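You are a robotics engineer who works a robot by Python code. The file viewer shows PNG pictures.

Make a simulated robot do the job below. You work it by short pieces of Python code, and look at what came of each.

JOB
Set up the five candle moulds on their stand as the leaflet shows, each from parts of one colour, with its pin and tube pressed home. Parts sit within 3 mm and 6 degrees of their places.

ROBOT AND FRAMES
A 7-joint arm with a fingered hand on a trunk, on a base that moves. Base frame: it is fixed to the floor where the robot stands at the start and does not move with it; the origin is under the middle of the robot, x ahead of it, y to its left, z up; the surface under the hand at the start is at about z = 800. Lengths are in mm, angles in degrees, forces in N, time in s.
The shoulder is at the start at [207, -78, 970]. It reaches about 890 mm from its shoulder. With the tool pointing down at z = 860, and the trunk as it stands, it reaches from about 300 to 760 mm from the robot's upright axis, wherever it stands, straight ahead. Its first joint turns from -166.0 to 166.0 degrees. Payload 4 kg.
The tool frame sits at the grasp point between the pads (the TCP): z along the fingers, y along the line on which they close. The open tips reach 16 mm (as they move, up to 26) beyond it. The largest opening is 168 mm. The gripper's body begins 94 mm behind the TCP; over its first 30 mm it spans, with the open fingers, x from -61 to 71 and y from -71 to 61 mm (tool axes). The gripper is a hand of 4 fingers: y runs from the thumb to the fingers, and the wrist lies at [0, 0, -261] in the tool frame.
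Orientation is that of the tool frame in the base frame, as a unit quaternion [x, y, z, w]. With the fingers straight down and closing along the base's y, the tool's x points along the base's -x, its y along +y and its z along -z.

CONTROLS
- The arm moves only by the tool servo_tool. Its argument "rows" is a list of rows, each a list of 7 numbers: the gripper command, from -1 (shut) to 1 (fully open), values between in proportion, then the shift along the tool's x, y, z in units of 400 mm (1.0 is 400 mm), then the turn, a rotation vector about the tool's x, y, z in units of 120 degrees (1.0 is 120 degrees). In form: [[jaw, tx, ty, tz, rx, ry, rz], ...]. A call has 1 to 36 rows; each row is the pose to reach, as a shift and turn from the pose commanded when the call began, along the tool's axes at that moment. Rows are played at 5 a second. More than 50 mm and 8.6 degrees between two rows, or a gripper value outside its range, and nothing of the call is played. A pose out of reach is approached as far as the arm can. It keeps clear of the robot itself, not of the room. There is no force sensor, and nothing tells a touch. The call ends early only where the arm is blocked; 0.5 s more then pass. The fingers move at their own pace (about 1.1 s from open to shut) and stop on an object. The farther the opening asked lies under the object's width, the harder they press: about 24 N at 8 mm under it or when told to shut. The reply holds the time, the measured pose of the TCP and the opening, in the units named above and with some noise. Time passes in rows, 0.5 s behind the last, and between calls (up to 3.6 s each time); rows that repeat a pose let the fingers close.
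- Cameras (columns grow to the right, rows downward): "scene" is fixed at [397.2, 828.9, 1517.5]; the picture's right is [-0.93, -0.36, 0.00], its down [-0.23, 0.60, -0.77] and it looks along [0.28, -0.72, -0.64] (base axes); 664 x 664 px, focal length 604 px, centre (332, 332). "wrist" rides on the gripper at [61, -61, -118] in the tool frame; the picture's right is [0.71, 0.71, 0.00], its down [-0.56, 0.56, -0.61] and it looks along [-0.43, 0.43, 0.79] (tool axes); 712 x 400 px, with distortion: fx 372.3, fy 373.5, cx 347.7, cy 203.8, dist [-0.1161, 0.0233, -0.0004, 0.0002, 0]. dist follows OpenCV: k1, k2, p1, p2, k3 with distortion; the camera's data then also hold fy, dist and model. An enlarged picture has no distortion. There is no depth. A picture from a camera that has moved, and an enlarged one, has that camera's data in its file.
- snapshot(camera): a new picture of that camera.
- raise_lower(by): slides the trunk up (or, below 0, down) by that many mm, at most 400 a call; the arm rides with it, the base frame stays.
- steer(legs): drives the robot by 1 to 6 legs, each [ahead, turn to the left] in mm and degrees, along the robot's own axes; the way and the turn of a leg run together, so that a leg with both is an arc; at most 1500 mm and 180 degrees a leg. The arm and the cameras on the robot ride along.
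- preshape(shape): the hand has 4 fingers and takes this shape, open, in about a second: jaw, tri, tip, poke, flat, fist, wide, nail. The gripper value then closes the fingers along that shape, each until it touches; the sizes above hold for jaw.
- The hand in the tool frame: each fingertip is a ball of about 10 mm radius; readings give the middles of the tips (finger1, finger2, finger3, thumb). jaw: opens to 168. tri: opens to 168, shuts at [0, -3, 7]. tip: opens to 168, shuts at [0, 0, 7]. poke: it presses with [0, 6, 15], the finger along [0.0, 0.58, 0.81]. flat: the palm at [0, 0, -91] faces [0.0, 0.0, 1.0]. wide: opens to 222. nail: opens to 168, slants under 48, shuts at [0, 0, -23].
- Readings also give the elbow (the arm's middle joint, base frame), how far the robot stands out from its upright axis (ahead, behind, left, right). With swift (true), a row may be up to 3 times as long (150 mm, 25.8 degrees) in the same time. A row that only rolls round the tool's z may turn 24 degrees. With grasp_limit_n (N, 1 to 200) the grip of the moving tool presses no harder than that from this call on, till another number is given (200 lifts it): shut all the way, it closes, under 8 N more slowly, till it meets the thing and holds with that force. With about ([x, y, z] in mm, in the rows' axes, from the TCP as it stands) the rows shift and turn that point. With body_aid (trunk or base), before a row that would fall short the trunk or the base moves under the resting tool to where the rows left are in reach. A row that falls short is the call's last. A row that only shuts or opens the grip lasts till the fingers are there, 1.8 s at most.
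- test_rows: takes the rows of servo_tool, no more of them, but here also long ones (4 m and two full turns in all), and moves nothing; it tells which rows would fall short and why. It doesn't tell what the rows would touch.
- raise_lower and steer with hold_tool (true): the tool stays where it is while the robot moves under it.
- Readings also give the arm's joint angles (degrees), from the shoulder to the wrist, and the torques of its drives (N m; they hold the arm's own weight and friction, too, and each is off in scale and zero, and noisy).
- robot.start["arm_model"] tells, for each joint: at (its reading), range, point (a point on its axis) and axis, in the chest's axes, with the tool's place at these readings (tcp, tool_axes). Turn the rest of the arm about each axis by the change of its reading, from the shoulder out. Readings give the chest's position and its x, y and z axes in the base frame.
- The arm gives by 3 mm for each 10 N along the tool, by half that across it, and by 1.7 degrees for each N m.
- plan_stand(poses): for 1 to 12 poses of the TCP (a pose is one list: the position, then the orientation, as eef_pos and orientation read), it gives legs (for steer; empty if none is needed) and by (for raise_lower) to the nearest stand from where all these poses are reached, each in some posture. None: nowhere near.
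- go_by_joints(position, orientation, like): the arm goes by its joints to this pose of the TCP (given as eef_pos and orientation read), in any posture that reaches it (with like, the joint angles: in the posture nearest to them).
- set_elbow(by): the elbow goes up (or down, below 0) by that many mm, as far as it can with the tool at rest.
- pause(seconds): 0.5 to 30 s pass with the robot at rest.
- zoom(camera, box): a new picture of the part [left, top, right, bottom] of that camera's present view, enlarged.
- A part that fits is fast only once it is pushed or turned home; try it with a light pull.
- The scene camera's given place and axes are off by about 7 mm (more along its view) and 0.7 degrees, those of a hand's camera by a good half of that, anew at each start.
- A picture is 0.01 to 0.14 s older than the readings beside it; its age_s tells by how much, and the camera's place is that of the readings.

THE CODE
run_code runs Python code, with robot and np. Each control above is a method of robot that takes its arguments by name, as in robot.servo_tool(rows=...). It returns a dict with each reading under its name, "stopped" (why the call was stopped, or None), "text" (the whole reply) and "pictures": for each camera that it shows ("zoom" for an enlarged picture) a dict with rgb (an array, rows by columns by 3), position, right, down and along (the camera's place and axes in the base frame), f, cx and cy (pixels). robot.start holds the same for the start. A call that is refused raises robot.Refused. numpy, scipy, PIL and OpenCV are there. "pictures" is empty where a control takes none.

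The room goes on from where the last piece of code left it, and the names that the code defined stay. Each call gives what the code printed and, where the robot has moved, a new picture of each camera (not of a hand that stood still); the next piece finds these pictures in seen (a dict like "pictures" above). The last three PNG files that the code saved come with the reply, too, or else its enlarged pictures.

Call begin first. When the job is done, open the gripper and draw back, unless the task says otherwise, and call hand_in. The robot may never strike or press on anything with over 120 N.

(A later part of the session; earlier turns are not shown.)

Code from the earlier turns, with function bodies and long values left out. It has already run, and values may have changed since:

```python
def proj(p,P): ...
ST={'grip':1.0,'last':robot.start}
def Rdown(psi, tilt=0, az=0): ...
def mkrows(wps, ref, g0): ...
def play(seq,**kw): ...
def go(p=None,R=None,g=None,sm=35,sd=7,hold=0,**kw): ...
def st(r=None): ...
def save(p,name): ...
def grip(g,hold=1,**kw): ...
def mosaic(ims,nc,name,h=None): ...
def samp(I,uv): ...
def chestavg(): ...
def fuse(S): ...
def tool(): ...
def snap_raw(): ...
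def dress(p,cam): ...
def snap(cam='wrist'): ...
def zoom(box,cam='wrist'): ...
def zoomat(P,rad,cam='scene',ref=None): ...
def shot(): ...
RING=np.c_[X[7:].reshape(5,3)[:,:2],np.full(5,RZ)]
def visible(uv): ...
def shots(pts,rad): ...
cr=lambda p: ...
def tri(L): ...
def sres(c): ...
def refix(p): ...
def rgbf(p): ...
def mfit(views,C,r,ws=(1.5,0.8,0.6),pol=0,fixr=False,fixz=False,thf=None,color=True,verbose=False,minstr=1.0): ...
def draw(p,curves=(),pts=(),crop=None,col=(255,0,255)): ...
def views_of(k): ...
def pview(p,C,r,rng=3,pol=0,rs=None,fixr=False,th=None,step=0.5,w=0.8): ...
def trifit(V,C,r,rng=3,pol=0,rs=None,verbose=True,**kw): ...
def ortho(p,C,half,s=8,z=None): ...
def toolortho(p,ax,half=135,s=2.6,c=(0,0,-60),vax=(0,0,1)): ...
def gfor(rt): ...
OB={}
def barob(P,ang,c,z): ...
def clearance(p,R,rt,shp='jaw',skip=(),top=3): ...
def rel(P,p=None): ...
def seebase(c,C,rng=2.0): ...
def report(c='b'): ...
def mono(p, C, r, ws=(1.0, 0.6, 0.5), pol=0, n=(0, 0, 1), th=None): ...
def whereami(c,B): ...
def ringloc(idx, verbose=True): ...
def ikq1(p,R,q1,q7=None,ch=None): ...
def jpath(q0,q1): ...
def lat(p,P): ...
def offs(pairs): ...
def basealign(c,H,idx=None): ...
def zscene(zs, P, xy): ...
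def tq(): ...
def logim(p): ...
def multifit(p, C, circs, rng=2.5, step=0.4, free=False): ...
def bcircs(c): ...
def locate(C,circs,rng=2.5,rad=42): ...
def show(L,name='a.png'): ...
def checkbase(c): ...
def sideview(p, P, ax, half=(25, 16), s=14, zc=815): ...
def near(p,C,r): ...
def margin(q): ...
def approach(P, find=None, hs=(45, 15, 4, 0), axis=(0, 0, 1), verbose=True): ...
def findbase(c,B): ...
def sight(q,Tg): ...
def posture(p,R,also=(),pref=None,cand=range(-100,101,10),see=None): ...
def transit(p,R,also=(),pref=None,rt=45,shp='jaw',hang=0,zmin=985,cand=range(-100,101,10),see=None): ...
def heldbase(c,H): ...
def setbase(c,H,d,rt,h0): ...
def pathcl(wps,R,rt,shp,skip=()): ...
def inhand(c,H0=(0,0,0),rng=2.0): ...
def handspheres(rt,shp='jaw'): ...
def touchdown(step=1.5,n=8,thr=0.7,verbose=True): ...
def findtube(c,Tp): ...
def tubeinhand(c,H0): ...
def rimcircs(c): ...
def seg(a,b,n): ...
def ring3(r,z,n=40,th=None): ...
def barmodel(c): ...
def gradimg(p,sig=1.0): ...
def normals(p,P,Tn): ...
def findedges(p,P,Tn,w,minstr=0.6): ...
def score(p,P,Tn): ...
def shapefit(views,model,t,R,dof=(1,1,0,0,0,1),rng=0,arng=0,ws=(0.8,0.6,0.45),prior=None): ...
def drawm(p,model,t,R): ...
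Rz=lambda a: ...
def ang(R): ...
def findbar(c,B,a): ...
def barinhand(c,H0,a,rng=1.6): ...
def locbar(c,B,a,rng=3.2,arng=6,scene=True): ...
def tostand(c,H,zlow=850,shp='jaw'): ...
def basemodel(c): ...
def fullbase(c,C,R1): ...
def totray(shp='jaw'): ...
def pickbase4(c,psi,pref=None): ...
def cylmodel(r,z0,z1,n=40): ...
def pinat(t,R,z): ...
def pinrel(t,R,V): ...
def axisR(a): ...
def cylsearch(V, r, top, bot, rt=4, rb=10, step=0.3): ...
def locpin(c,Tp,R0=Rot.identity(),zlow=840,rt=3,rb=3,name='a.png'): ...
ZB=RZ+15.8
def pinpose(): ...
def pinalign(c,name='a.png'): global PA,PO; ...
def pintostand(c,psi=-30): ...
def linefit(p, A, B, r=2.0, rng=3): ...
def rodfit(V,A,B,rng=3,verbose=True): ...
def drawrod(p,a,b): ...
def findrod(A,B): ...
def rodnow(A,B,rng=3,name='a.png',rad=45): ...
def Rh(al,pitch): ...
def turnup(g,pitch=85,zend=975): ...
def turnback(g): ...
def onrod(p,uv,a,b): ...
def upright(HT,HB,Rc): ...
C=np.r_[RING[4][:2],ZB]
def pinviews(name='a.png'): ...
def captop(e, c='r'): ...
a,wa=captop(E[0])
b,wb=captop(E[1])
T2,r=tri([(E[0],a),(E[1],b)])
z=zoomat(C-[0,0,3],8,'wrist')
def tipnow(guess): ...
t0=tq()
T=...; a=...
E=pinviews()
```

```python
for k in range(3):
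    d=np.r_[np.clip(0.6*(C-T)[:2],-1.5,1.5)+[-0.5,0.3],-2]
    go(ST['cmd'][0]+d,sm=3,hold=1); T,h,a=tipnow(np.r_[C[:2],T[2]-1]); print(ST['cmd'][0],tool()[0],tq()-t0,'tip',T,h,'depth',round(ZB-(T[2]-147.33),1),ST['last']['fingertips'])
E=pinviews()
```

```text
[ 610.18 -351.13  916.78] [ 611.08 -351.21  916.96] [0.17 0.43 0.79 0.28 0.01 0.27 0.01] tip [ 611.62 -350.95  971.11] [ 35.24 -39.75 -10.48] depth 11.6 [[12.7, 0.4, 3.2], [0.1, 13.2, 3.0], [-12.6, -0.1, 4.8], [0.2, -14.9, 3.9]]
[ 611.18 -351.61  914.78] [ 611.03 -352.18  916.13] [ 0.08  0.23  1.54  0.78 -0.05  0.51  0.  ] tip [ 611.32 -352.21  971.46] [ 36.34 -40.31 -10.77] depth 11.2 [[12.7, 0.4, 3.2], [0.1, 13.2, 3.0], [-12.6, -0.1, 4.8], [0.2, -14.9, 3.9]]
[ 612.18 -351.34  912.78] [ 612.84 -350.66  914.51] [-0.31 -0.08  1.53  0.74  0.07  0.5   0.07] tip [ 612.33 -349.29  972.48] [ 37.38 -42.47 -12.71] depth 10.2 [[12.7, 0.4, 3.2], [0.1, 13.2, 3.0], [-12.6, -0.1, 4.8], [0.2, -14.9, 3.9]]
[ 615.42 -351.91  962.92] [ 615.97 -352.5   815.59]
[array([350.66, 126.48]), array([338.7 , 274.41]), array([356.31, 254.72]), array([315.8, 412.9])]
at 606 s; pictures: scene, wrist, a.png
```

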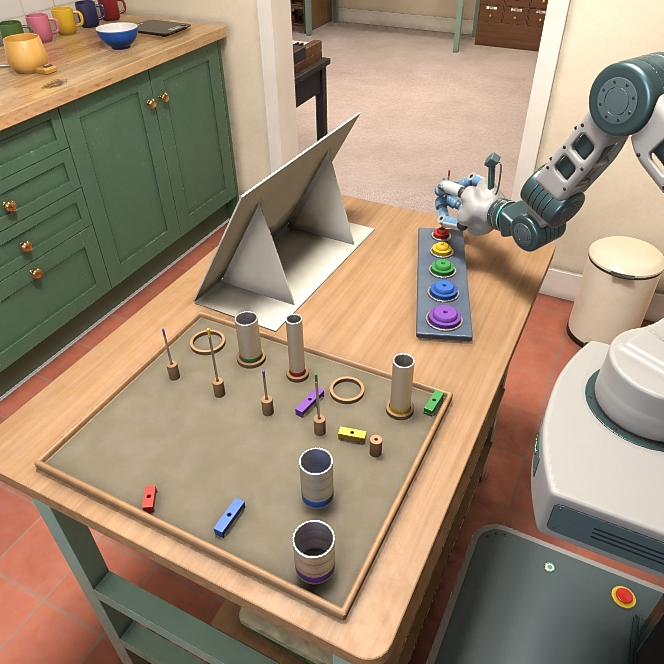

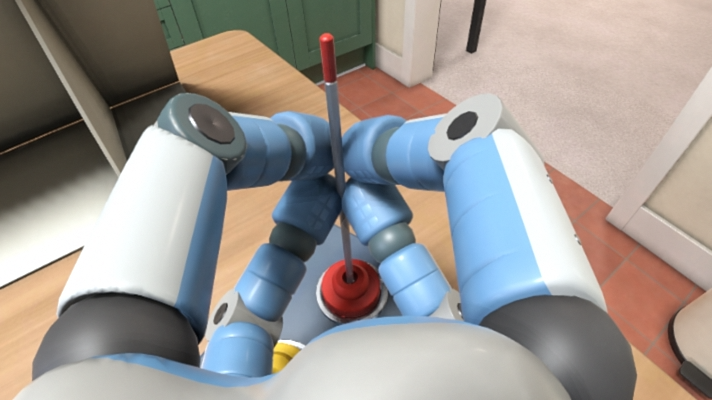

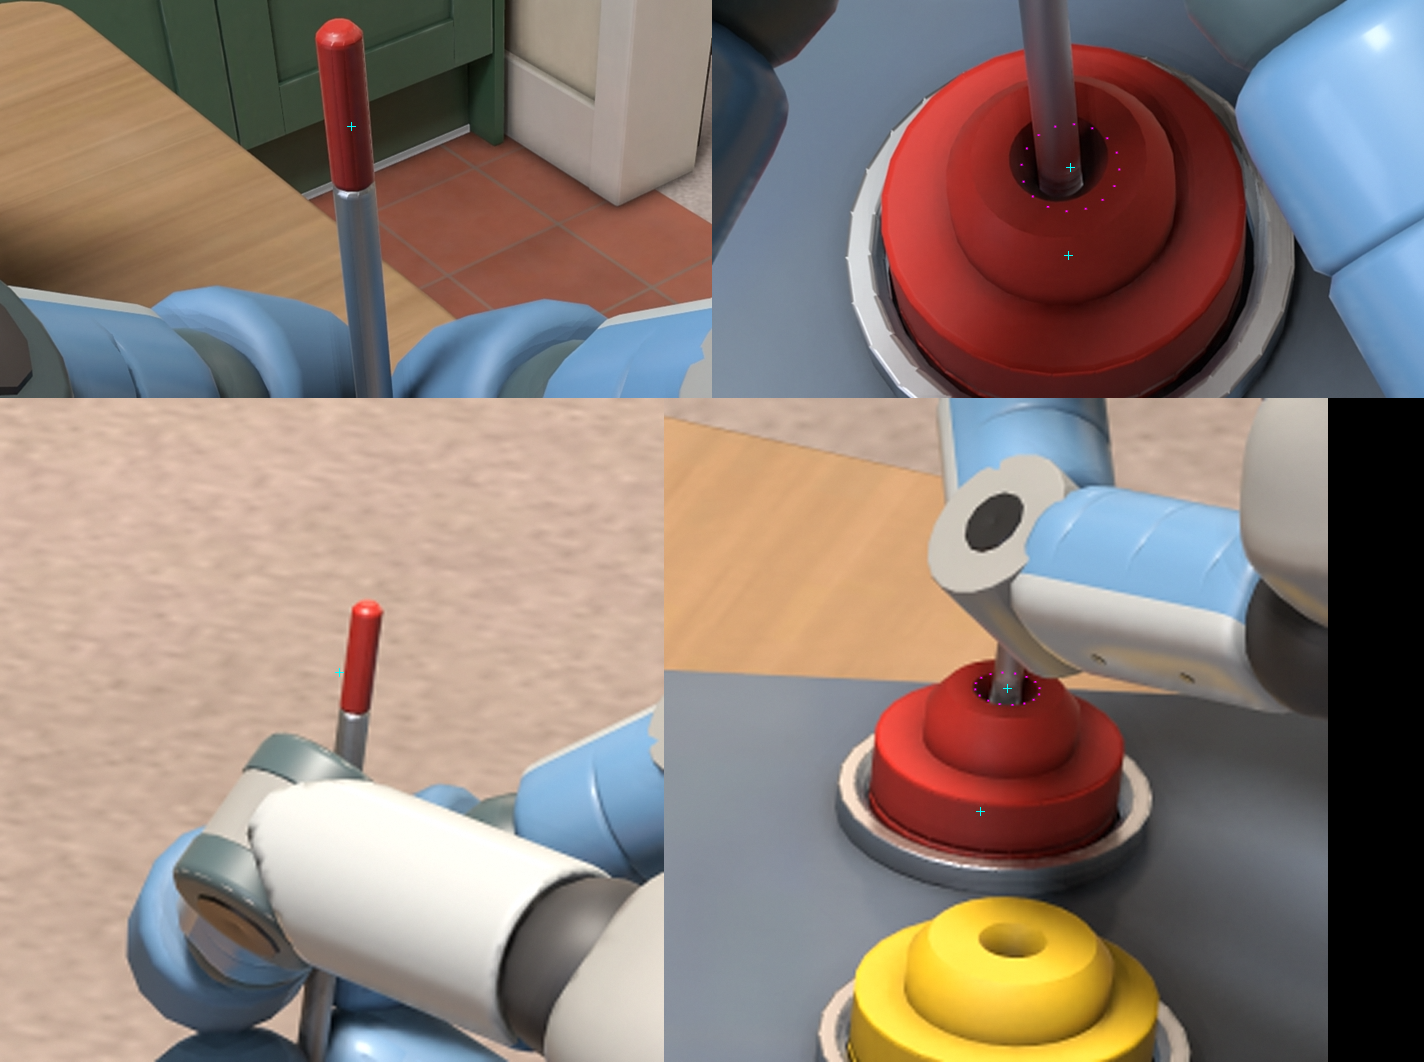

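```python
go(ST['cmd'][0]+[0.8,-0.8,1.5],sm=3,hold=1); print(tq()-t0)
grip(gfor(28),hold=3); print(ST['last']['fingertips'])
T,h,a=tipnow(np.r_[C[:2],971]); print(T,h)
E=pinviews()
```

```text
[-0.13  0.01  0.3   0.29  0.11  0.33  0.07]
[[27.4, 0.0, 7.2], [0.2, 27.5, 7.3], [-27.0, 0.1, 7.0], [-0.4, -26.7, 6.7]]
[ 615.19 -351.64  971.65] [ 37.18 -43.19 -10.83]
[ 616.38 -353.52  962.07] [ 616.68 -354.12  814.74]
[array([350.96, 126.48]), array([339.17, 273.58]), array([360.94, 248.7 ]), array([314.57, 411.73])]
at 608 s; pictures: scene, wrist, a.png
```

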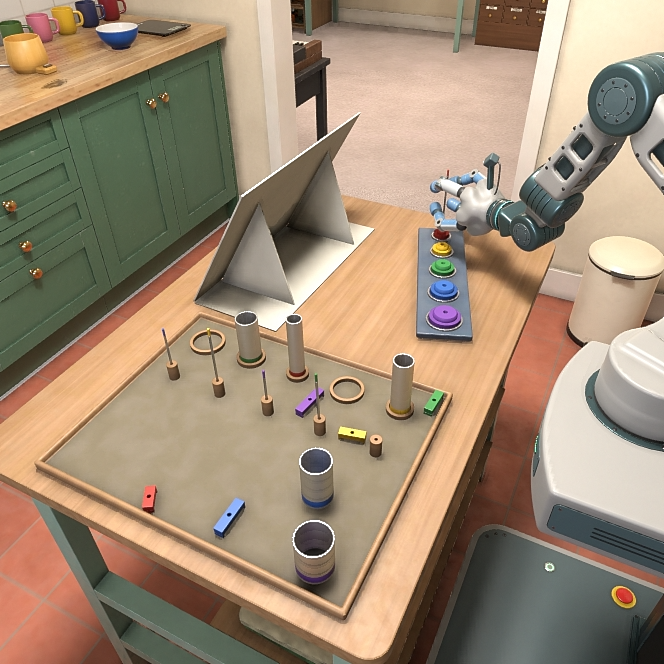

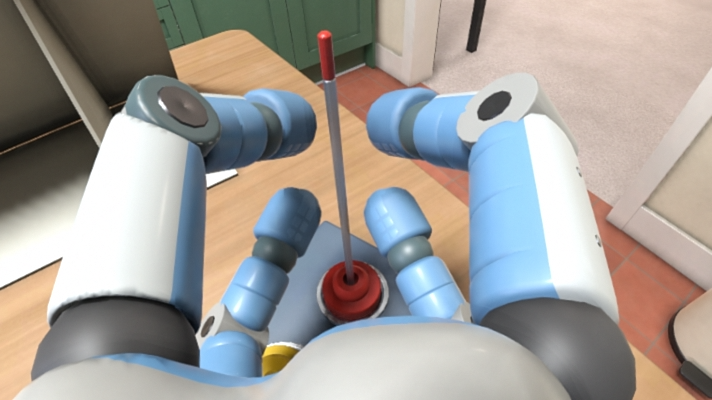

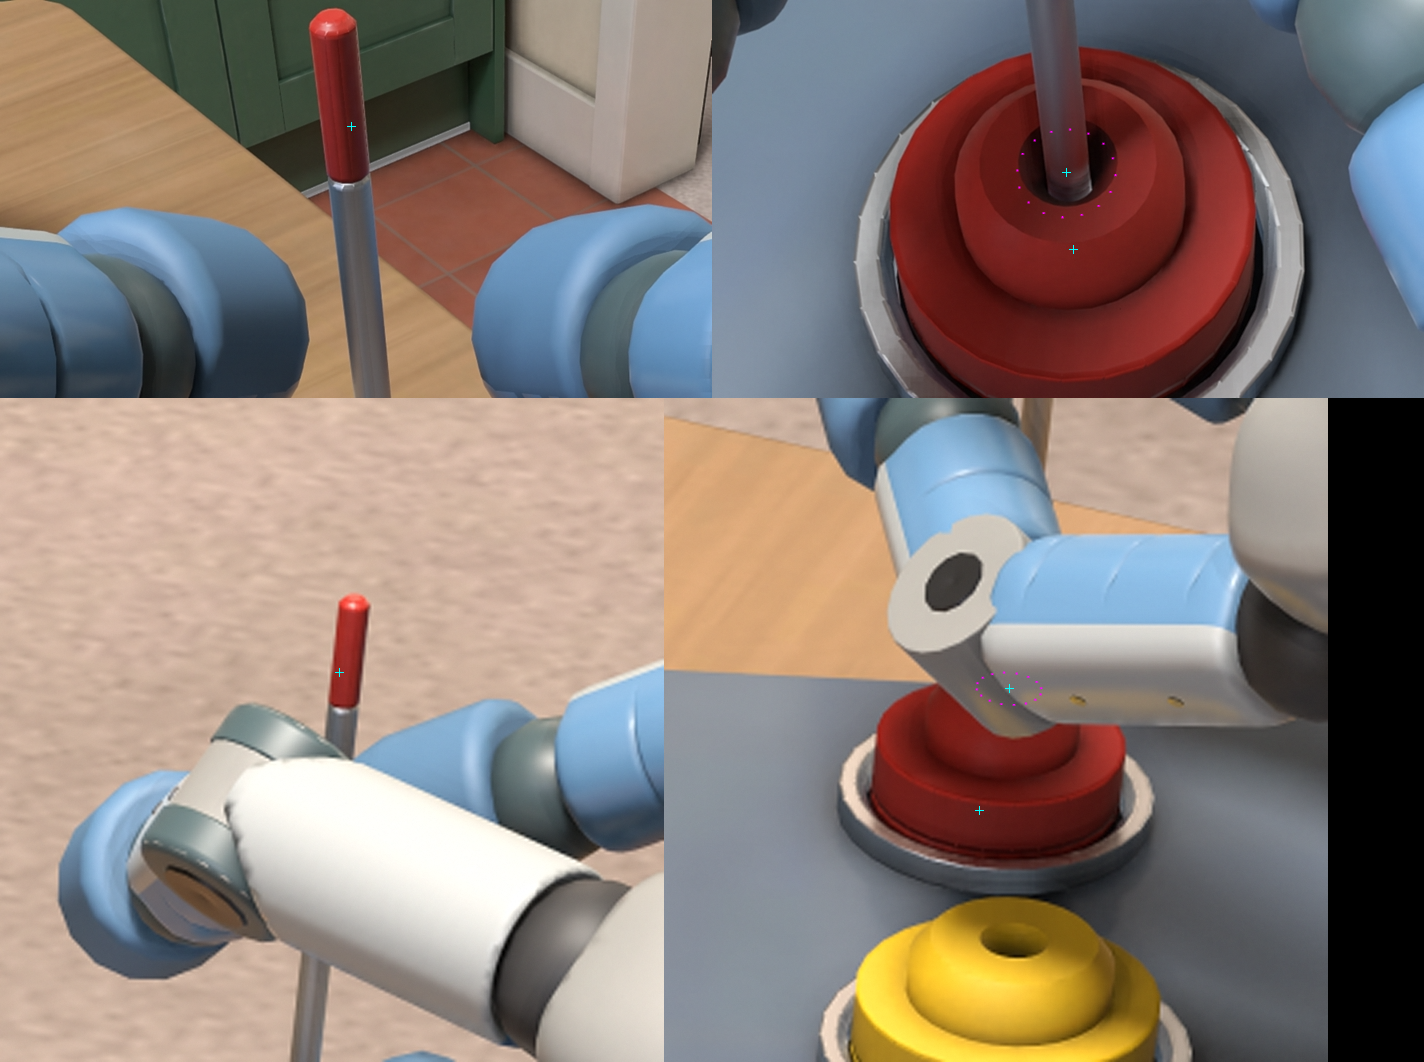

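```python
OB['spin_r']=[[*RING[4][:2],3,974]]
g=gfor(28); Rc=ST['cmd'][1]; p=ST['cmd'][0]
d=np.array([np.cos(np.radians(140)),np.sin(np.radians(140)),0])
wps=[(p+d*55+[0,0,8],Rc,g,10,4),([560,-308,950],Rh(-40,45),g,15,6),([535,-286,950],Rh(-40,0),g,20,6),([555,-262,970],Rdown(-180),g,20,8),([600,-215,1000],Rdown(-100),g,20,8),([600,-230,1030],Rdown(-30),g,20,8)]
seq=mkrows(wps,ST['cmd'],g)
print([clearance(p_,R_,28,top=1)[0] for p_,R_,_ in seq])
```

```text
[(3.2, 'spin_r'), (5.0, 'spin_r'), (10.3, 'spin_r'), (17.3, 'spin_r'), (25.2, 'spin_r'), (33.6, 'spin_r'), (34.2, 'spin_r'), (34.9, 'spin_r'), (35.8, 'spin_r'), (36.8, 'spin_r'), (38.0, 'spin_r'), (39.4, 'spin_r'), (42.6, 'spin_r'), (46.0, 'spin_r'), (49.5, 'spin_r'), (52.3, 'spin_r'), (55.2, 'spin_r'), (57.2, 'spin_r'), (58.4, 'spin_r'), (58.6, 'spin_r'), (50.5, 'spin_r'), (42.9, 'spin_r'), (37.1, 'spin_r'), (34.0, 'spin_r'), (34.2, 'spin_r'), (37.6, 'spin_r'), (43.7, 'spin_r'), (50.9, 'spin_r'), (59.3, 'spin_r'), (63.4, 'spin_r'), (57.8, 'spin_r'), (52.9, 'spin_r'), (51.3, 'spin_r'), (53.4, 'spin_r'), (58.9, 'spin_r'), (67.3, 'spin_r'), (77.0, 'spin_r'), (87.6, 'spin_r'), (87.8, 'spin_r'), (86.9, 'spin_r'), (87.9, 'spin_r'), (86.4, 'spin_r'), (86.1, 'spin_r'), (87.1, 'spin_r'), (89.0, 'spin_r'), (91.5, 'spin_r'), (94.3, 'spin_r'), (97.3, 'spin_r'), (100.2, 'spin_r'), (97.3, 'spin_r')]
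at 608 s; pictures: none, as the robot has not moved
```

```python
for w in wps:
    r=play(mkrows([w],ST['cmd'],g)); st()
    if r['stopped']: break
zs=zoomat(np.r_[RING[4][:2],900],90); save(zs,'a.png')
```

```text
pos [ 571.4 -317.7  922.5] err [ 0.55 -0.91  0.22] angerr [-0.14  0.03  0.03] gap 35.7 q [123.8, -96.2, 48.2, 119.9, 16.5, -65.5, 154.3] base [168.3, 163.9, -5.2] trunk [-579.0, 11.0] t 609.1
pos [ 560.1 -306.6  949.8] err [ 0.1  1.4 -0.2] angerr [-0.    0.26 -0.08] gap 35.8 q [114.3, -83.1, 22.3, 117.7, 2.9, -4.7, 137.9] base [168.2, 163.9, -5.2] trunk [-579.0, 11.0] t 610.8
pos [ 535.8 -285.   950.5] err [0.8 1.  0.5] angerr [ 0.17 -0.15  0.11] gap 35.8 q [92.2, -56.5, 30.5, 86.7, -0.5, 62.7, 134.7] base [168.2, 163.9, -5.2] trunk [-586.0, 4.0] t 612.8
pos [ 555.  -261.8  971.9] err [0.  0.2 1.9] angerr [0.   0.   0.11] gap 35.8 q [96.0, -65.1, 31.2, 81.4, 0.0, 67.3, 54.0] base [168.3, 163.9, -5.2] trunk [-586.0, 4.0] t 615.4
pos [ 599.5 -215.2 1000.6] err [-0.5 -0.2  0.6] angerr [ 0.15 -0.18  0.18] gap 35.8 q [91.4, -67.7, 29.9, 77.1, -0.6, 72.9, -18.2] base [168.2, 163.9, -5.2] trunk [-586.0, 4.0] t 617.9
pos [ 600.2 -230.5 1029.5] err [ 0.2 -0.5 -0.5] angerr [0.   0.   0.09] gap 35.8 q [91.5, -66.4, 31.2, 69.4, -0.1, 79.3, -90.0] base [168.2, 163.9, -5.2] trunk [-586.0, 4.0] t 620.3
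at 620 s; pictures: scene, wrist, a.png
```

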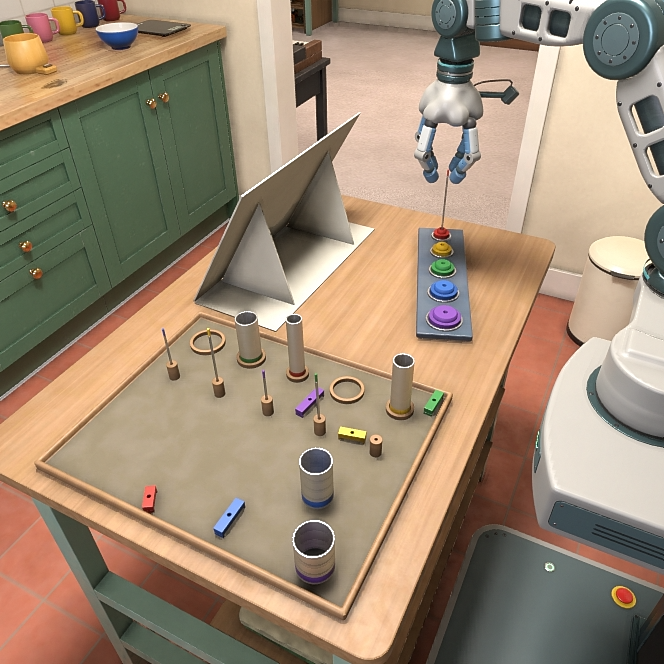

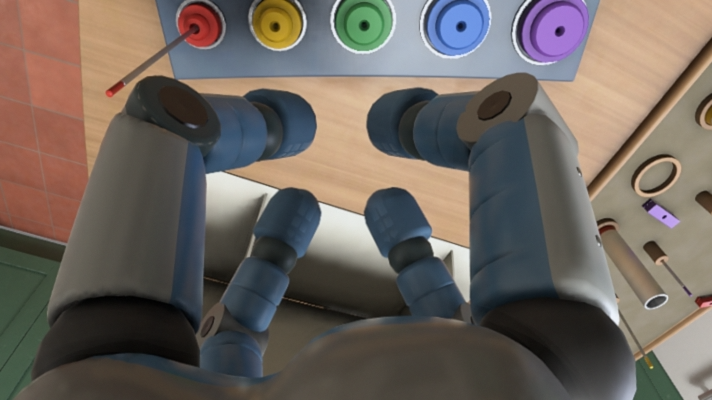

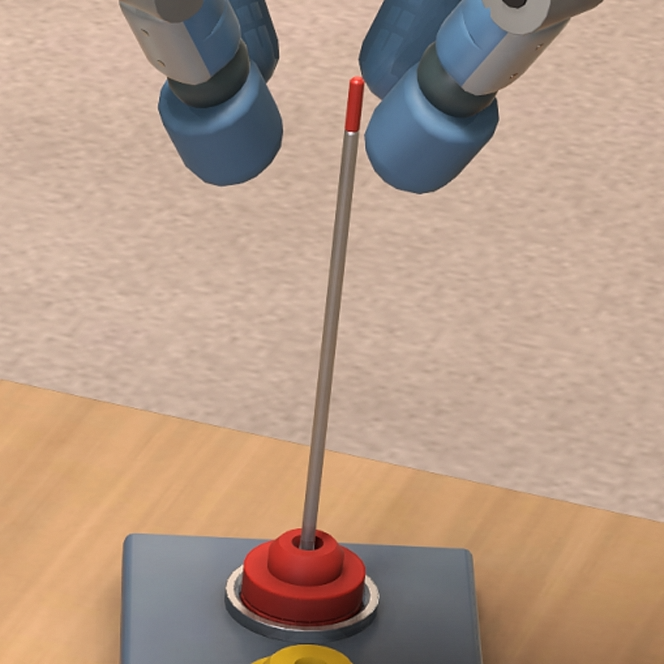

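```python
Rp=Rdown(-30)
go([*RING[4][:2],1010],Rp,sm=20,hold=1); st()
go([*RING[4][:2],985],Rp,sm=10,hold=1); st()
Tp=np.r_[RING[4][:2],973.6]
t,R_,V=locpin('r',Tp,zlow=860,rt=3,rb=2)
print(pinat(t,R_,ZB)-C, rel(t))
T,h,a=tipnow(Tp+[0,0,4]); print(T,h)
```

```text
pos [ 615.3 -354.  1007.5] err [ 1.17 -1.75 -2.5 ] angerr [ 0.11 -0.03 -0.13] gap 35.8 q [78.0, -39.2, 48.8, 44.4, -0.8, 86.9, -102.8] base [168.2, 163.9, -5.2] trunk [-586.0, 4.0] t 622.3
pos [ 614.9 -352.6  983.3] err [ 0.77 -0.35 -1.7 ] angerr [ 0.   -0.   -0.13] gap 35.8 q [79.9, -41.9, 49.6, 47.7, -0.1, 82.7, -102.8] base [168.3, 163.9, -5.2] trunk [-586.0, 4.0] t 623.5
r tip [ 615.29 -352.03  973.6 ] axis [0.27 0.27] 0.11
[ 0.51 -0.44  0.  ] [-0.82  0.19 10.41]
[ 613.1  -353.47  969.12] [ 0.35 -2.15 14.89]
at 623 s; pictures: scene, wrist, a.png
```

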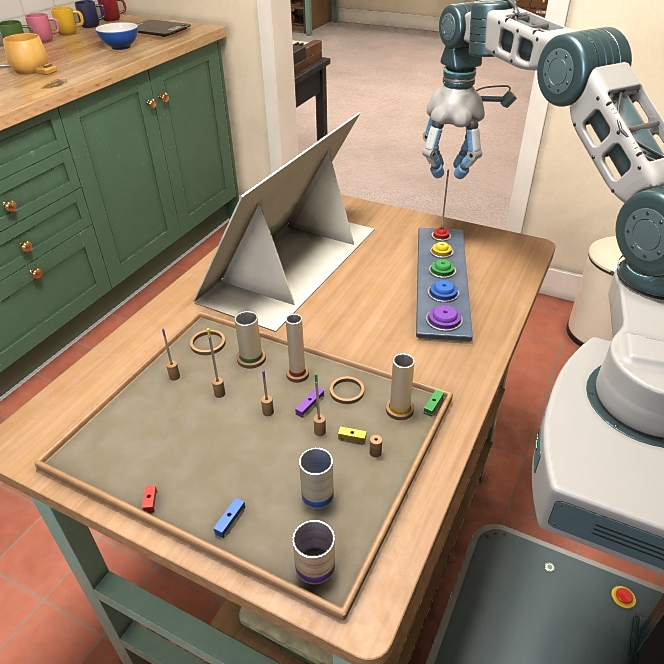

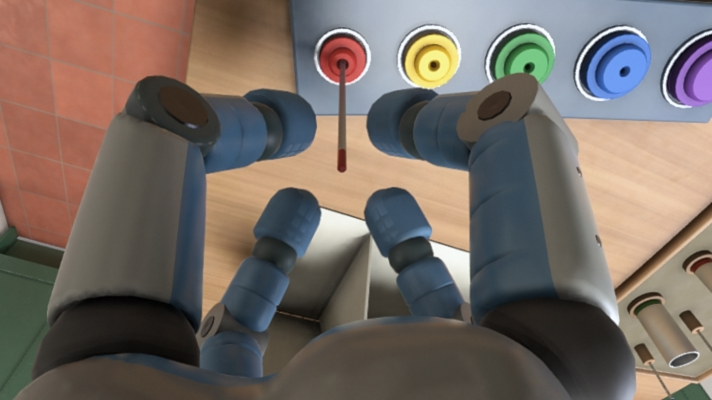

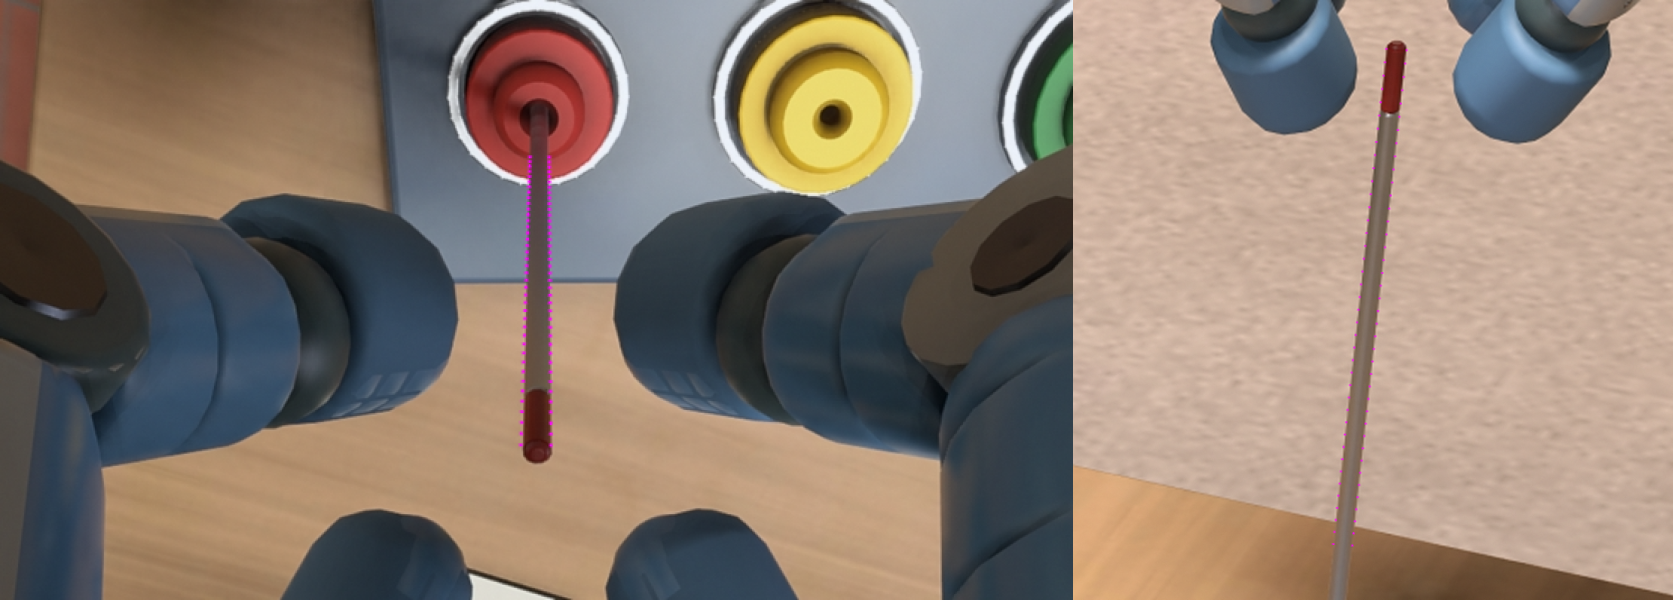

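```python
def capedges(xy,z0,rng=9,e=None):
    # heights of the cap's top and lower edge along the pin's axis, in the scene camera
    e=e or zoomat(np.r_[xy,z0-8],40); zz=np.arange(z0+rng,z0-17-rng,-0.05); P=np.c_[np.tile(xy,(len(zz),1)),zz]; l=lat(e,P[0])
    I=logim(e); v=np.mean([np.stack([samp(I[...,k],proj(e,P+np.r_[l,0]*s)) for k in range(3)],-1) for s in(-0.5,0,0.5)],0)
    ch=v-v.mean(1,keepdims=True); from scipy.ndimage import gaussian_filter1d as gf
    gr=np.linalg.norm(gf(ch,5,axis=0,order=1),axis=1); a=np.abs(zz-z0)<rng-1; b=np.abs(zz-(z0-16))<rng-1
    return zz[a][gr[a].argmax()],zz[b][gr[b].argmax()],e
print(capedges(t[:2],973.6)[:2])
go([*t[:2],945],sm=10,hold=1); st()
a,b,e=capedges(t[:2],973.6); print(a,b)
zw=zoomat(np.r_[t[:2],945],30,'wrist'); mosaic([draw(e,[],[np.r_[t[:2],a],np.r_[t[:2],b]]),zw],2,'a.png',h=600)
print(rel(t))
```

```text
(np.float64(971.60000000001), np.float64(957.9500000000224))
pos [ 616.  -352.1  946. ] err [ 0.71 -0.07  1.  ] angerr [ 0.03  0.11 -0.13] gap 35.8 q [81.3, -43.8, 52.0, 51.2, -0.1, 76.9, -102.3] base [168.3, 163.9, -5.2] trunk [-586.0, 4.0] t 624.9
972.6000000000091 957.9000000000225
[  1.03  -0.85 -28.13]
at 625 s; pictures: scene, wrist, a.png
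```

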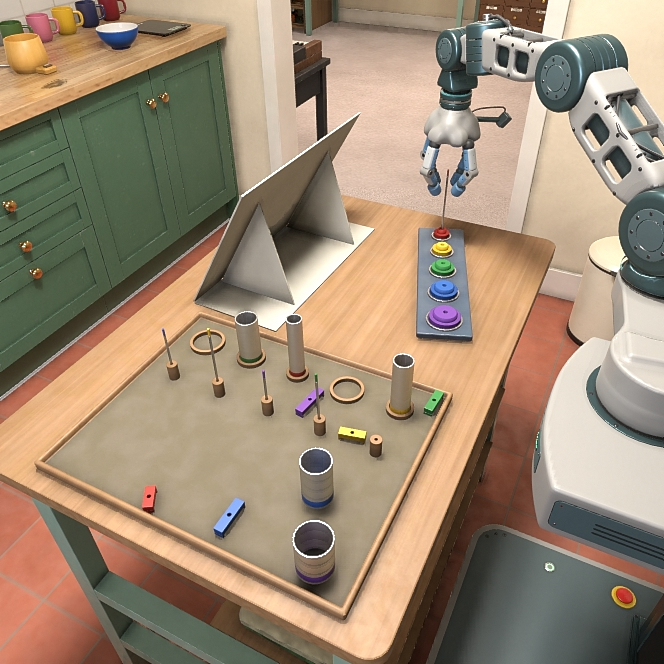

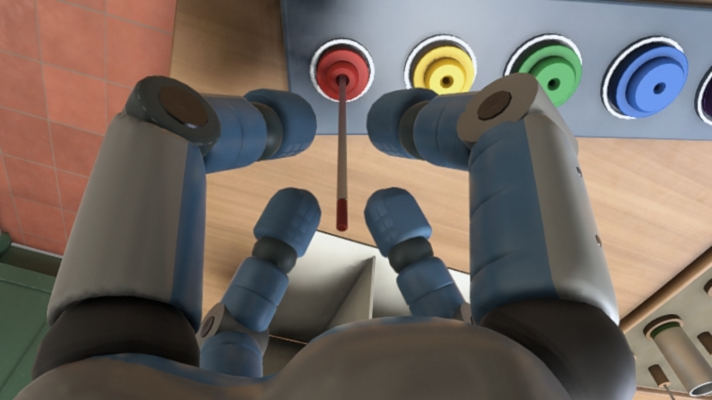

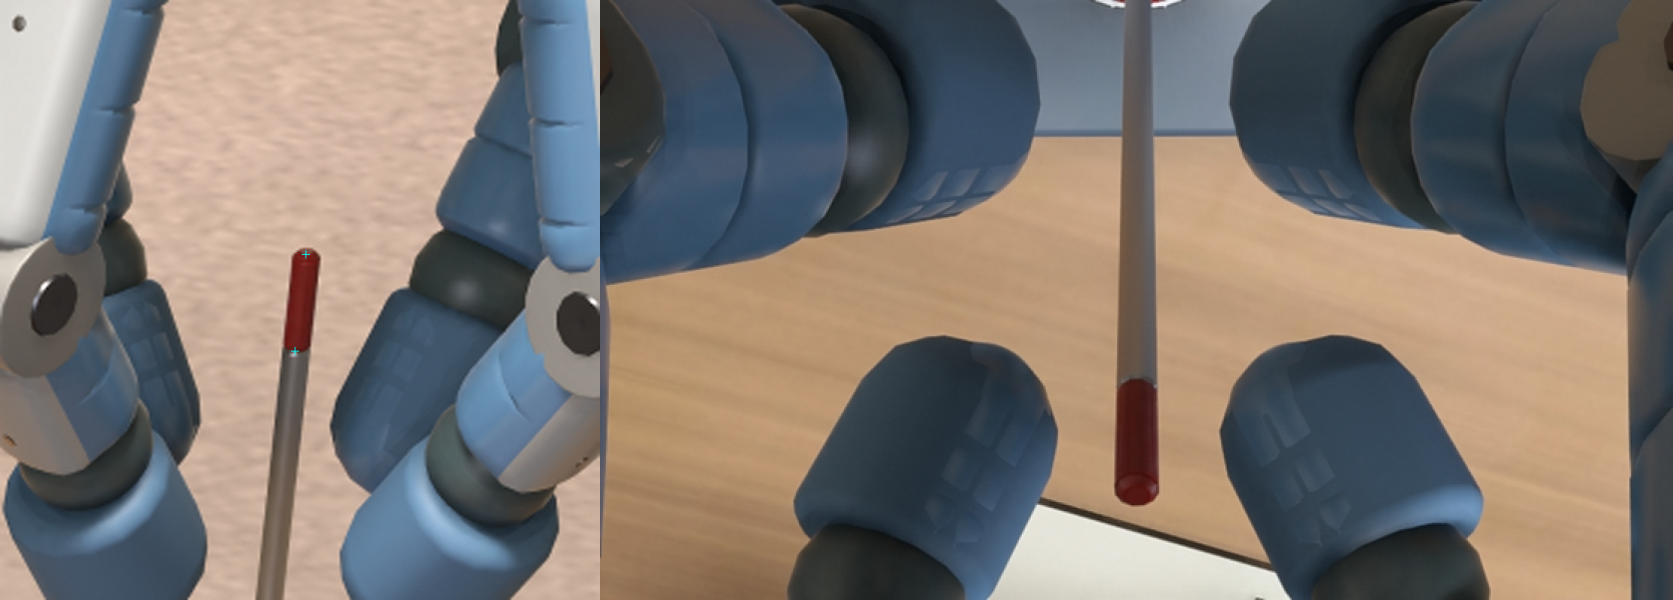

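```python
go(ST['cmd'][0]+[-0.9,0.1,0],hold=1)
grip(-1,hold=3,grasp_limit_n=10); print(ST['last']['fingertips'],ST['last']['finger_gap'])
def look2(xy,z0,name='a.png'):
    a,b,e=capedges(xy,z0); zw=zoomat(tool()[0],25,'wrist'); zb=zoomat(np.r_[xy,ZB+10],40)
    mosaic([draw(e,[],[np.r_[xy,a],np.r_[xy,b]]),zw,zb],3,name,h=500); return a,b
print(look2(t[:2],973.6))
```

```text
[[9.7, -0.7, 6.5], [0.5, 10.0, 7.3], [-7.4, -0.2, 6.7], [0.5, -7.1, 6.0]] 0.1
(np.float64(972.5000000000092), np.float64(957.8000000000226))
at 627 s; pictures: scene, wrist, a.png
```

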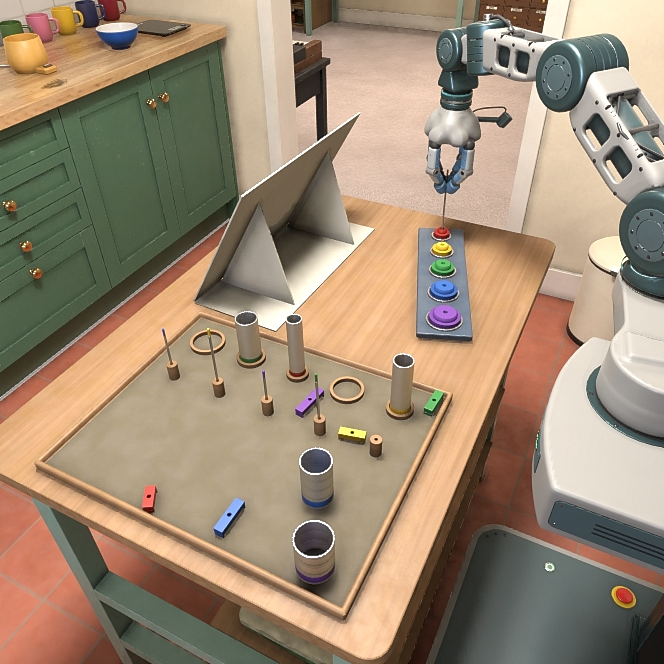

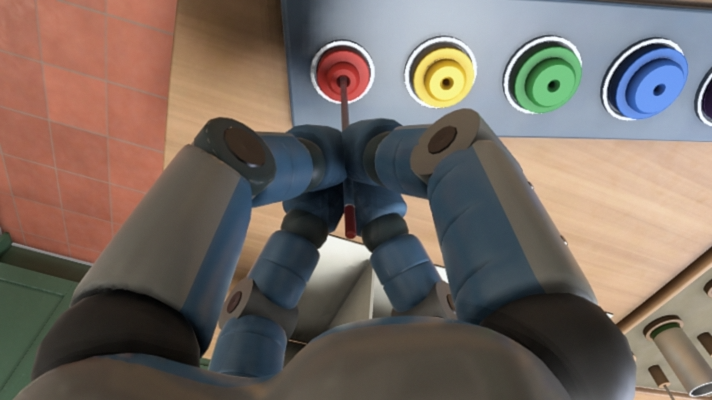

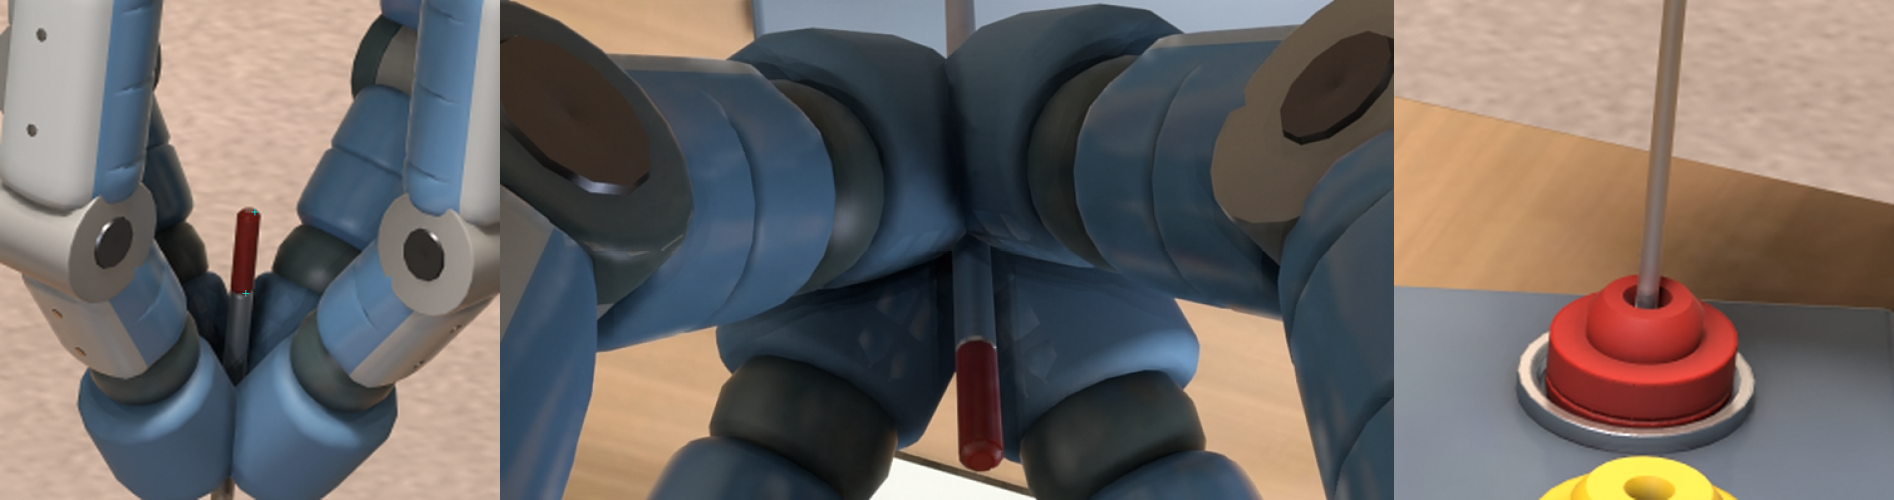

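```python
def tipc():
    f=np.array(ST['last']['fingertips']); return np.array([(f[0,0]+f[2,0])/2,(f[1,1]+f[3,1])/2,f[:,2].mean()])
tt,RT=tool(); pc=tt+RT.apply(tipc()); print(pc)
go(ST['cmd'][0]+np.r_[(C-pc)[:2],0],hold=1); t0=tq(); xy=C[:2]
for k in range(5):
    go(ST['cmd'][0]-[0,0,2],hold=1); a,b,e=capedges(xy,973.6-k); print(ST['cmd'][0][2],tool()[0],(tq()-t0)[1:6],'cap',round(a,1),round(b,1),ST['last']['fingertips'])
print(look2(xy,b+15.7))
```

```text
[ 615.23 -349.72  938.24]
943.0 [ 613.28 -353.96  943.67] [0.32 1.37 0.27 0.07 0.03] cap 972.5 957.8 [[9.7, -0.7, 6.5], [0.5, 10.0, 7.3], [-7.4, -0.2, 6.7], [0.5, -7.1, 6.0]]
941.0 [ 613.77 -353.98  943.49] [-0.09  2.28  0.86  0.01  0.05] cap 972.2 957.6 [[9.7, -0.7, 6.5], [0.5, 10.0, 7.3], [-7.4, -0.2, 6.7], [0.5, -7.1, 6.0]]
939.0 [ 614.25 -354.2   941.99] [0.02 3.67 1.23 0.04 0.02] cap 971.9 957.2 [[9.6, 0.1, 6.4], [0.5, 10.0, 7.3], [-7.4, -0.2, 6.7], [0.5, -7.1, 6.0]]
937.0 [ 613.86 -355.02  940.44] [0.11 2.53 0.86 0.13 0.04] cap 969.9 955.2 [[9.6, 0.1, 6.4], [0.5, 10.0, 7.3], [-7.4, -0.2, 6.7], [0.5, -7.1, 6.0]]
935.0 [ 613.64 -355.    938.88] [0.07 2.67 0.85 0.09 0.07] cap 968.5 953.8 [[9.6, 0.1, 6.4], [-0.1, 10.4, 5.8], [-7.4, -0.2, 6.7], [0.5, -7.1, 6.0]]
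(np.float64(968.5000000000317), np.float64(953.8000000000451))
at 631 s; pictures: scene, wrist, a.png
```

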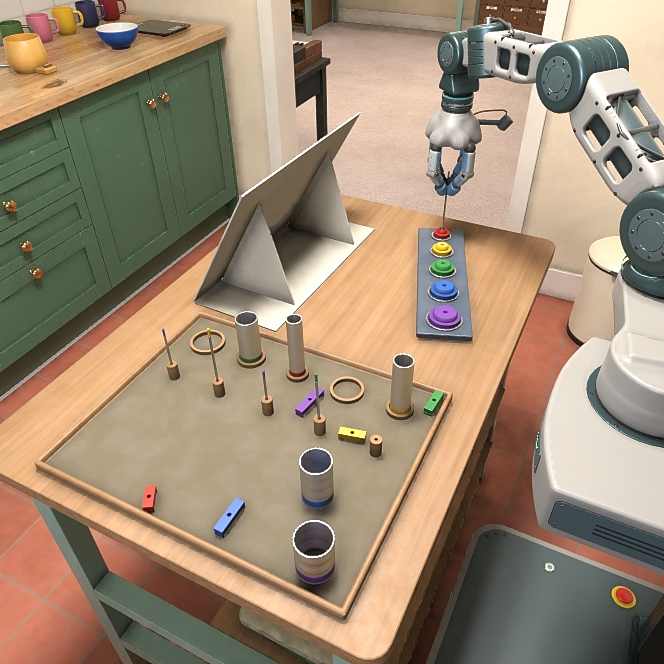

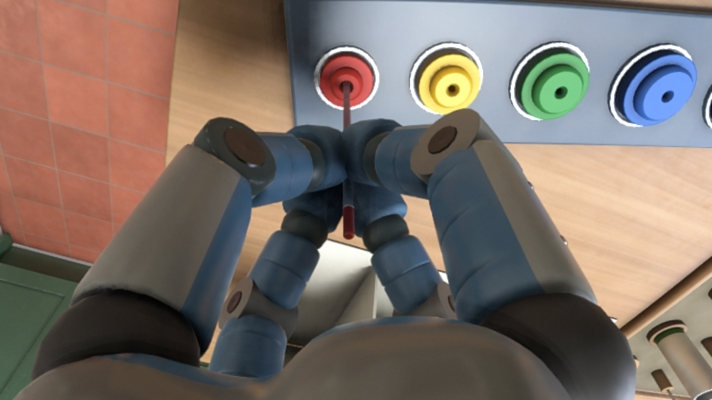

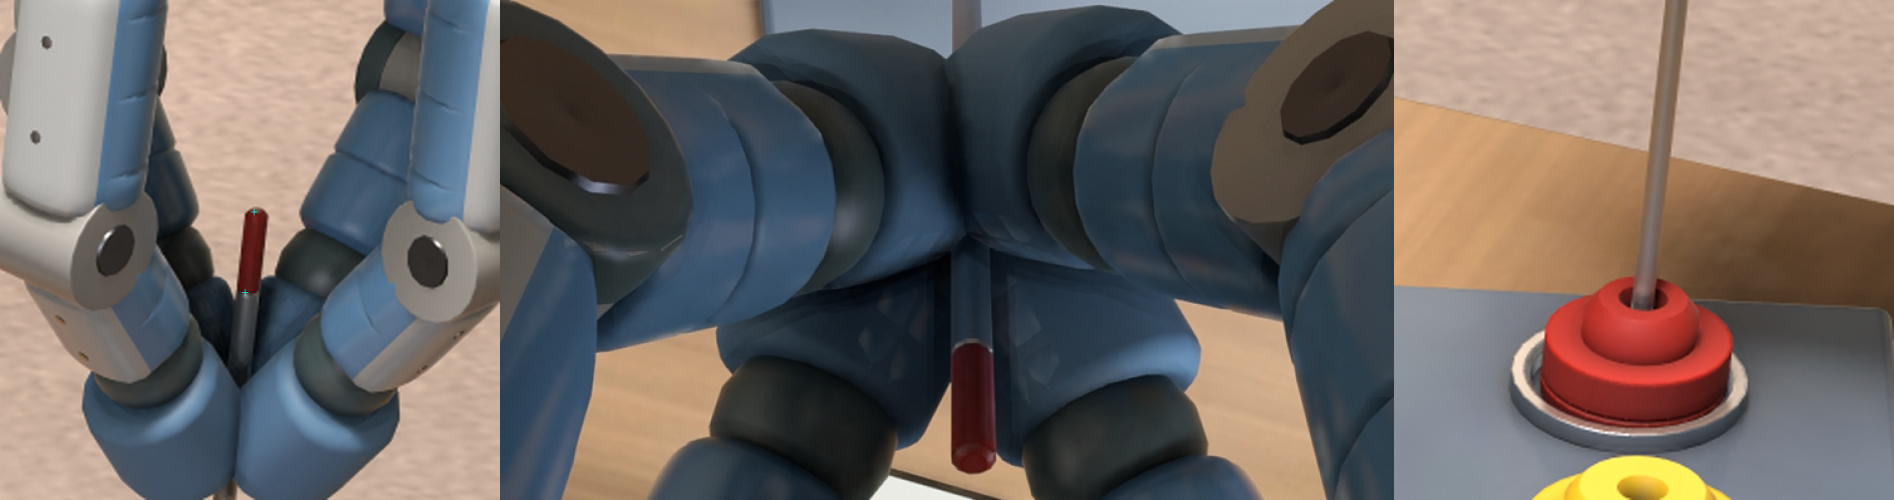

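```python
for k in range(3):
    go(ST['cmd'][0]-[0,0,2],hold=1); a,b,e=capedges(xy,b+15.7); print(ST['cmd'][0][2],tool()[0],(tq()-t0)[1:6],'cap',round(a,1),round(b,1),ST['last']['fingertips'])
print(look2(xy,b+15.7))
```

```text
933.0 [ 614.13 -354.73  938.43] [0.2  4.27 1.34 0.05 0.07] cap 968.2 953.5 [[9.6, 0.1, 6.4], [-0.1, 10.4, 5.8], [-7.4, -0.2, 6.7], [0.5, -7.1, 6.0]]
931.0 [ 613.99 -355.31  937.7 ] [0.04 6.07 1.98 0.11 0.06] cap 968.3 953.7 [[9.6, 0.1, 6.4], [-0.1, 10.4, 5.8], [-7.4, -0.2, 6.7], [0.5, -7.1, 6.0]]
929.0 [ 614.79 -355.49  936.88] [0.2  7.64 2.7  0.09 0.07] cap 968.5 953.9 [[9.6, 0.1, 6.4], [-0.1, 10.4, 5.8], [-7.4, -0.2, 6.7], [0.5, -7.1, 6.0]]
(np.float64(968.6000000000992), np.float64(953.7500000001127))
at 634 s; pictures: scene, wrist, a.png
```

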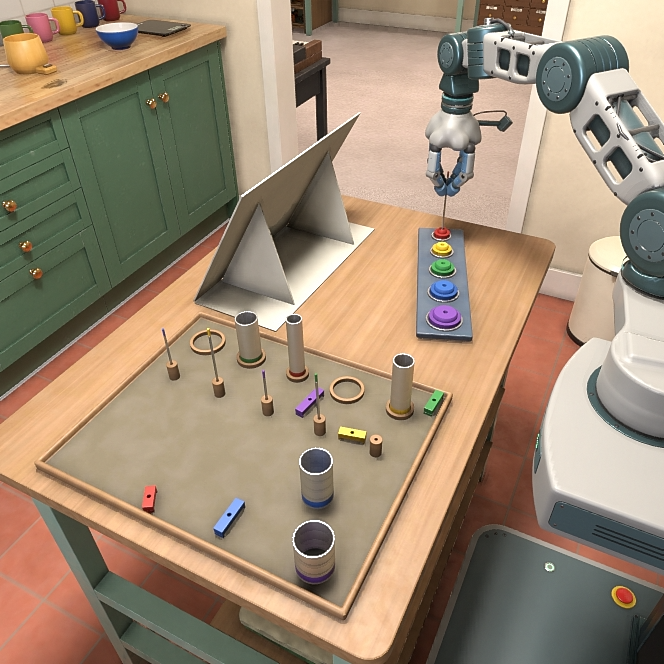

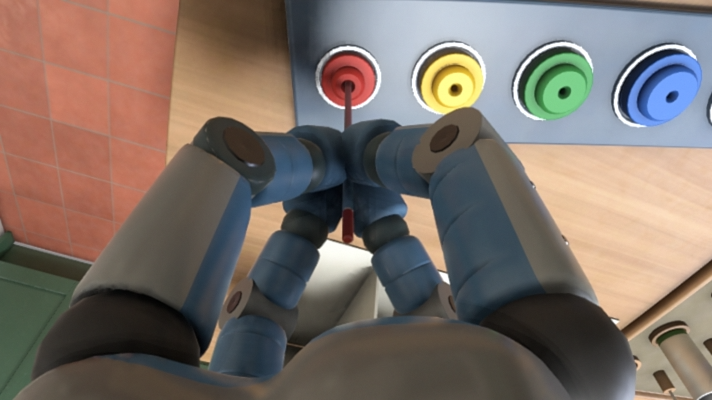

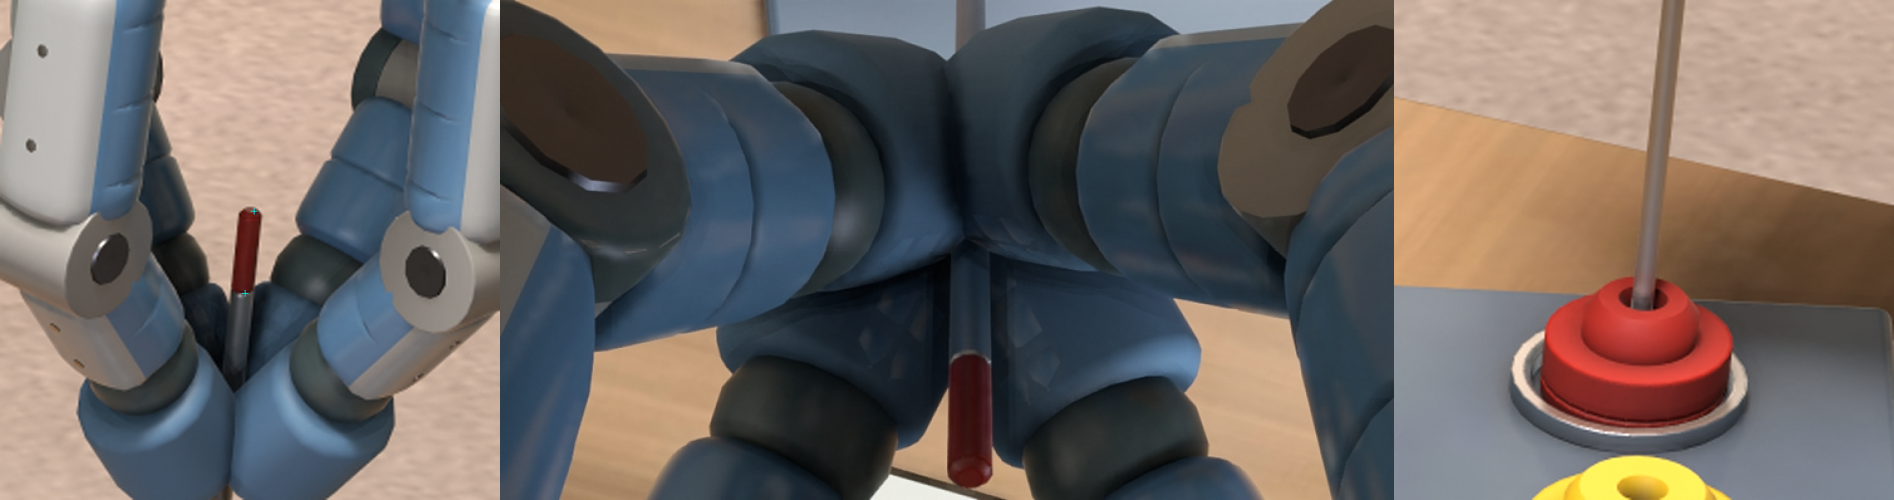

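```python
go(ST['cmd'][0]*[1,1,0]+[0,0,938.5],sm=4,hold=1); print(tool()[0],(tq()-t0)[1:6],capedges(xy,969.5)[:2])
zb0=zoomat(np.r_[xy,ZB],35)
go(ST['cmd'][0]+[0,0,3.2],sm=2,hold=1); print(tool()[0],(tq()-t0)[1:6],capedges(xy,971.5)[:2])
zb1=zoomat(np.r_[xy,ZB],35); mosaic([zb0,zb1],2,'a.png')
for z in(zb0,zb1): print(multifit(z,C+[0,0,1],bcircs('r'),3.0,free=False))
```

```text
[ 613.48 -354.12  939.45] [0.23 0.76 0.02 0.05 0.18] (np.float64(968.0500000000095), np.float64(953.4000000000228))
[ 613.57 -355.03  941.39] [ 0.02  0.06 -0.22  0.14  0.06] (np.float64(970.7000000000089), np.float64(956.0000000000223))
(array([ 613.07, -351.07,  836.34]), 0.06126631778217728)
(array([ 613.62, -354.47,  836.34]), 0.07274630215978384)
at 636 s; pictures: scene, wrist, a.png
```

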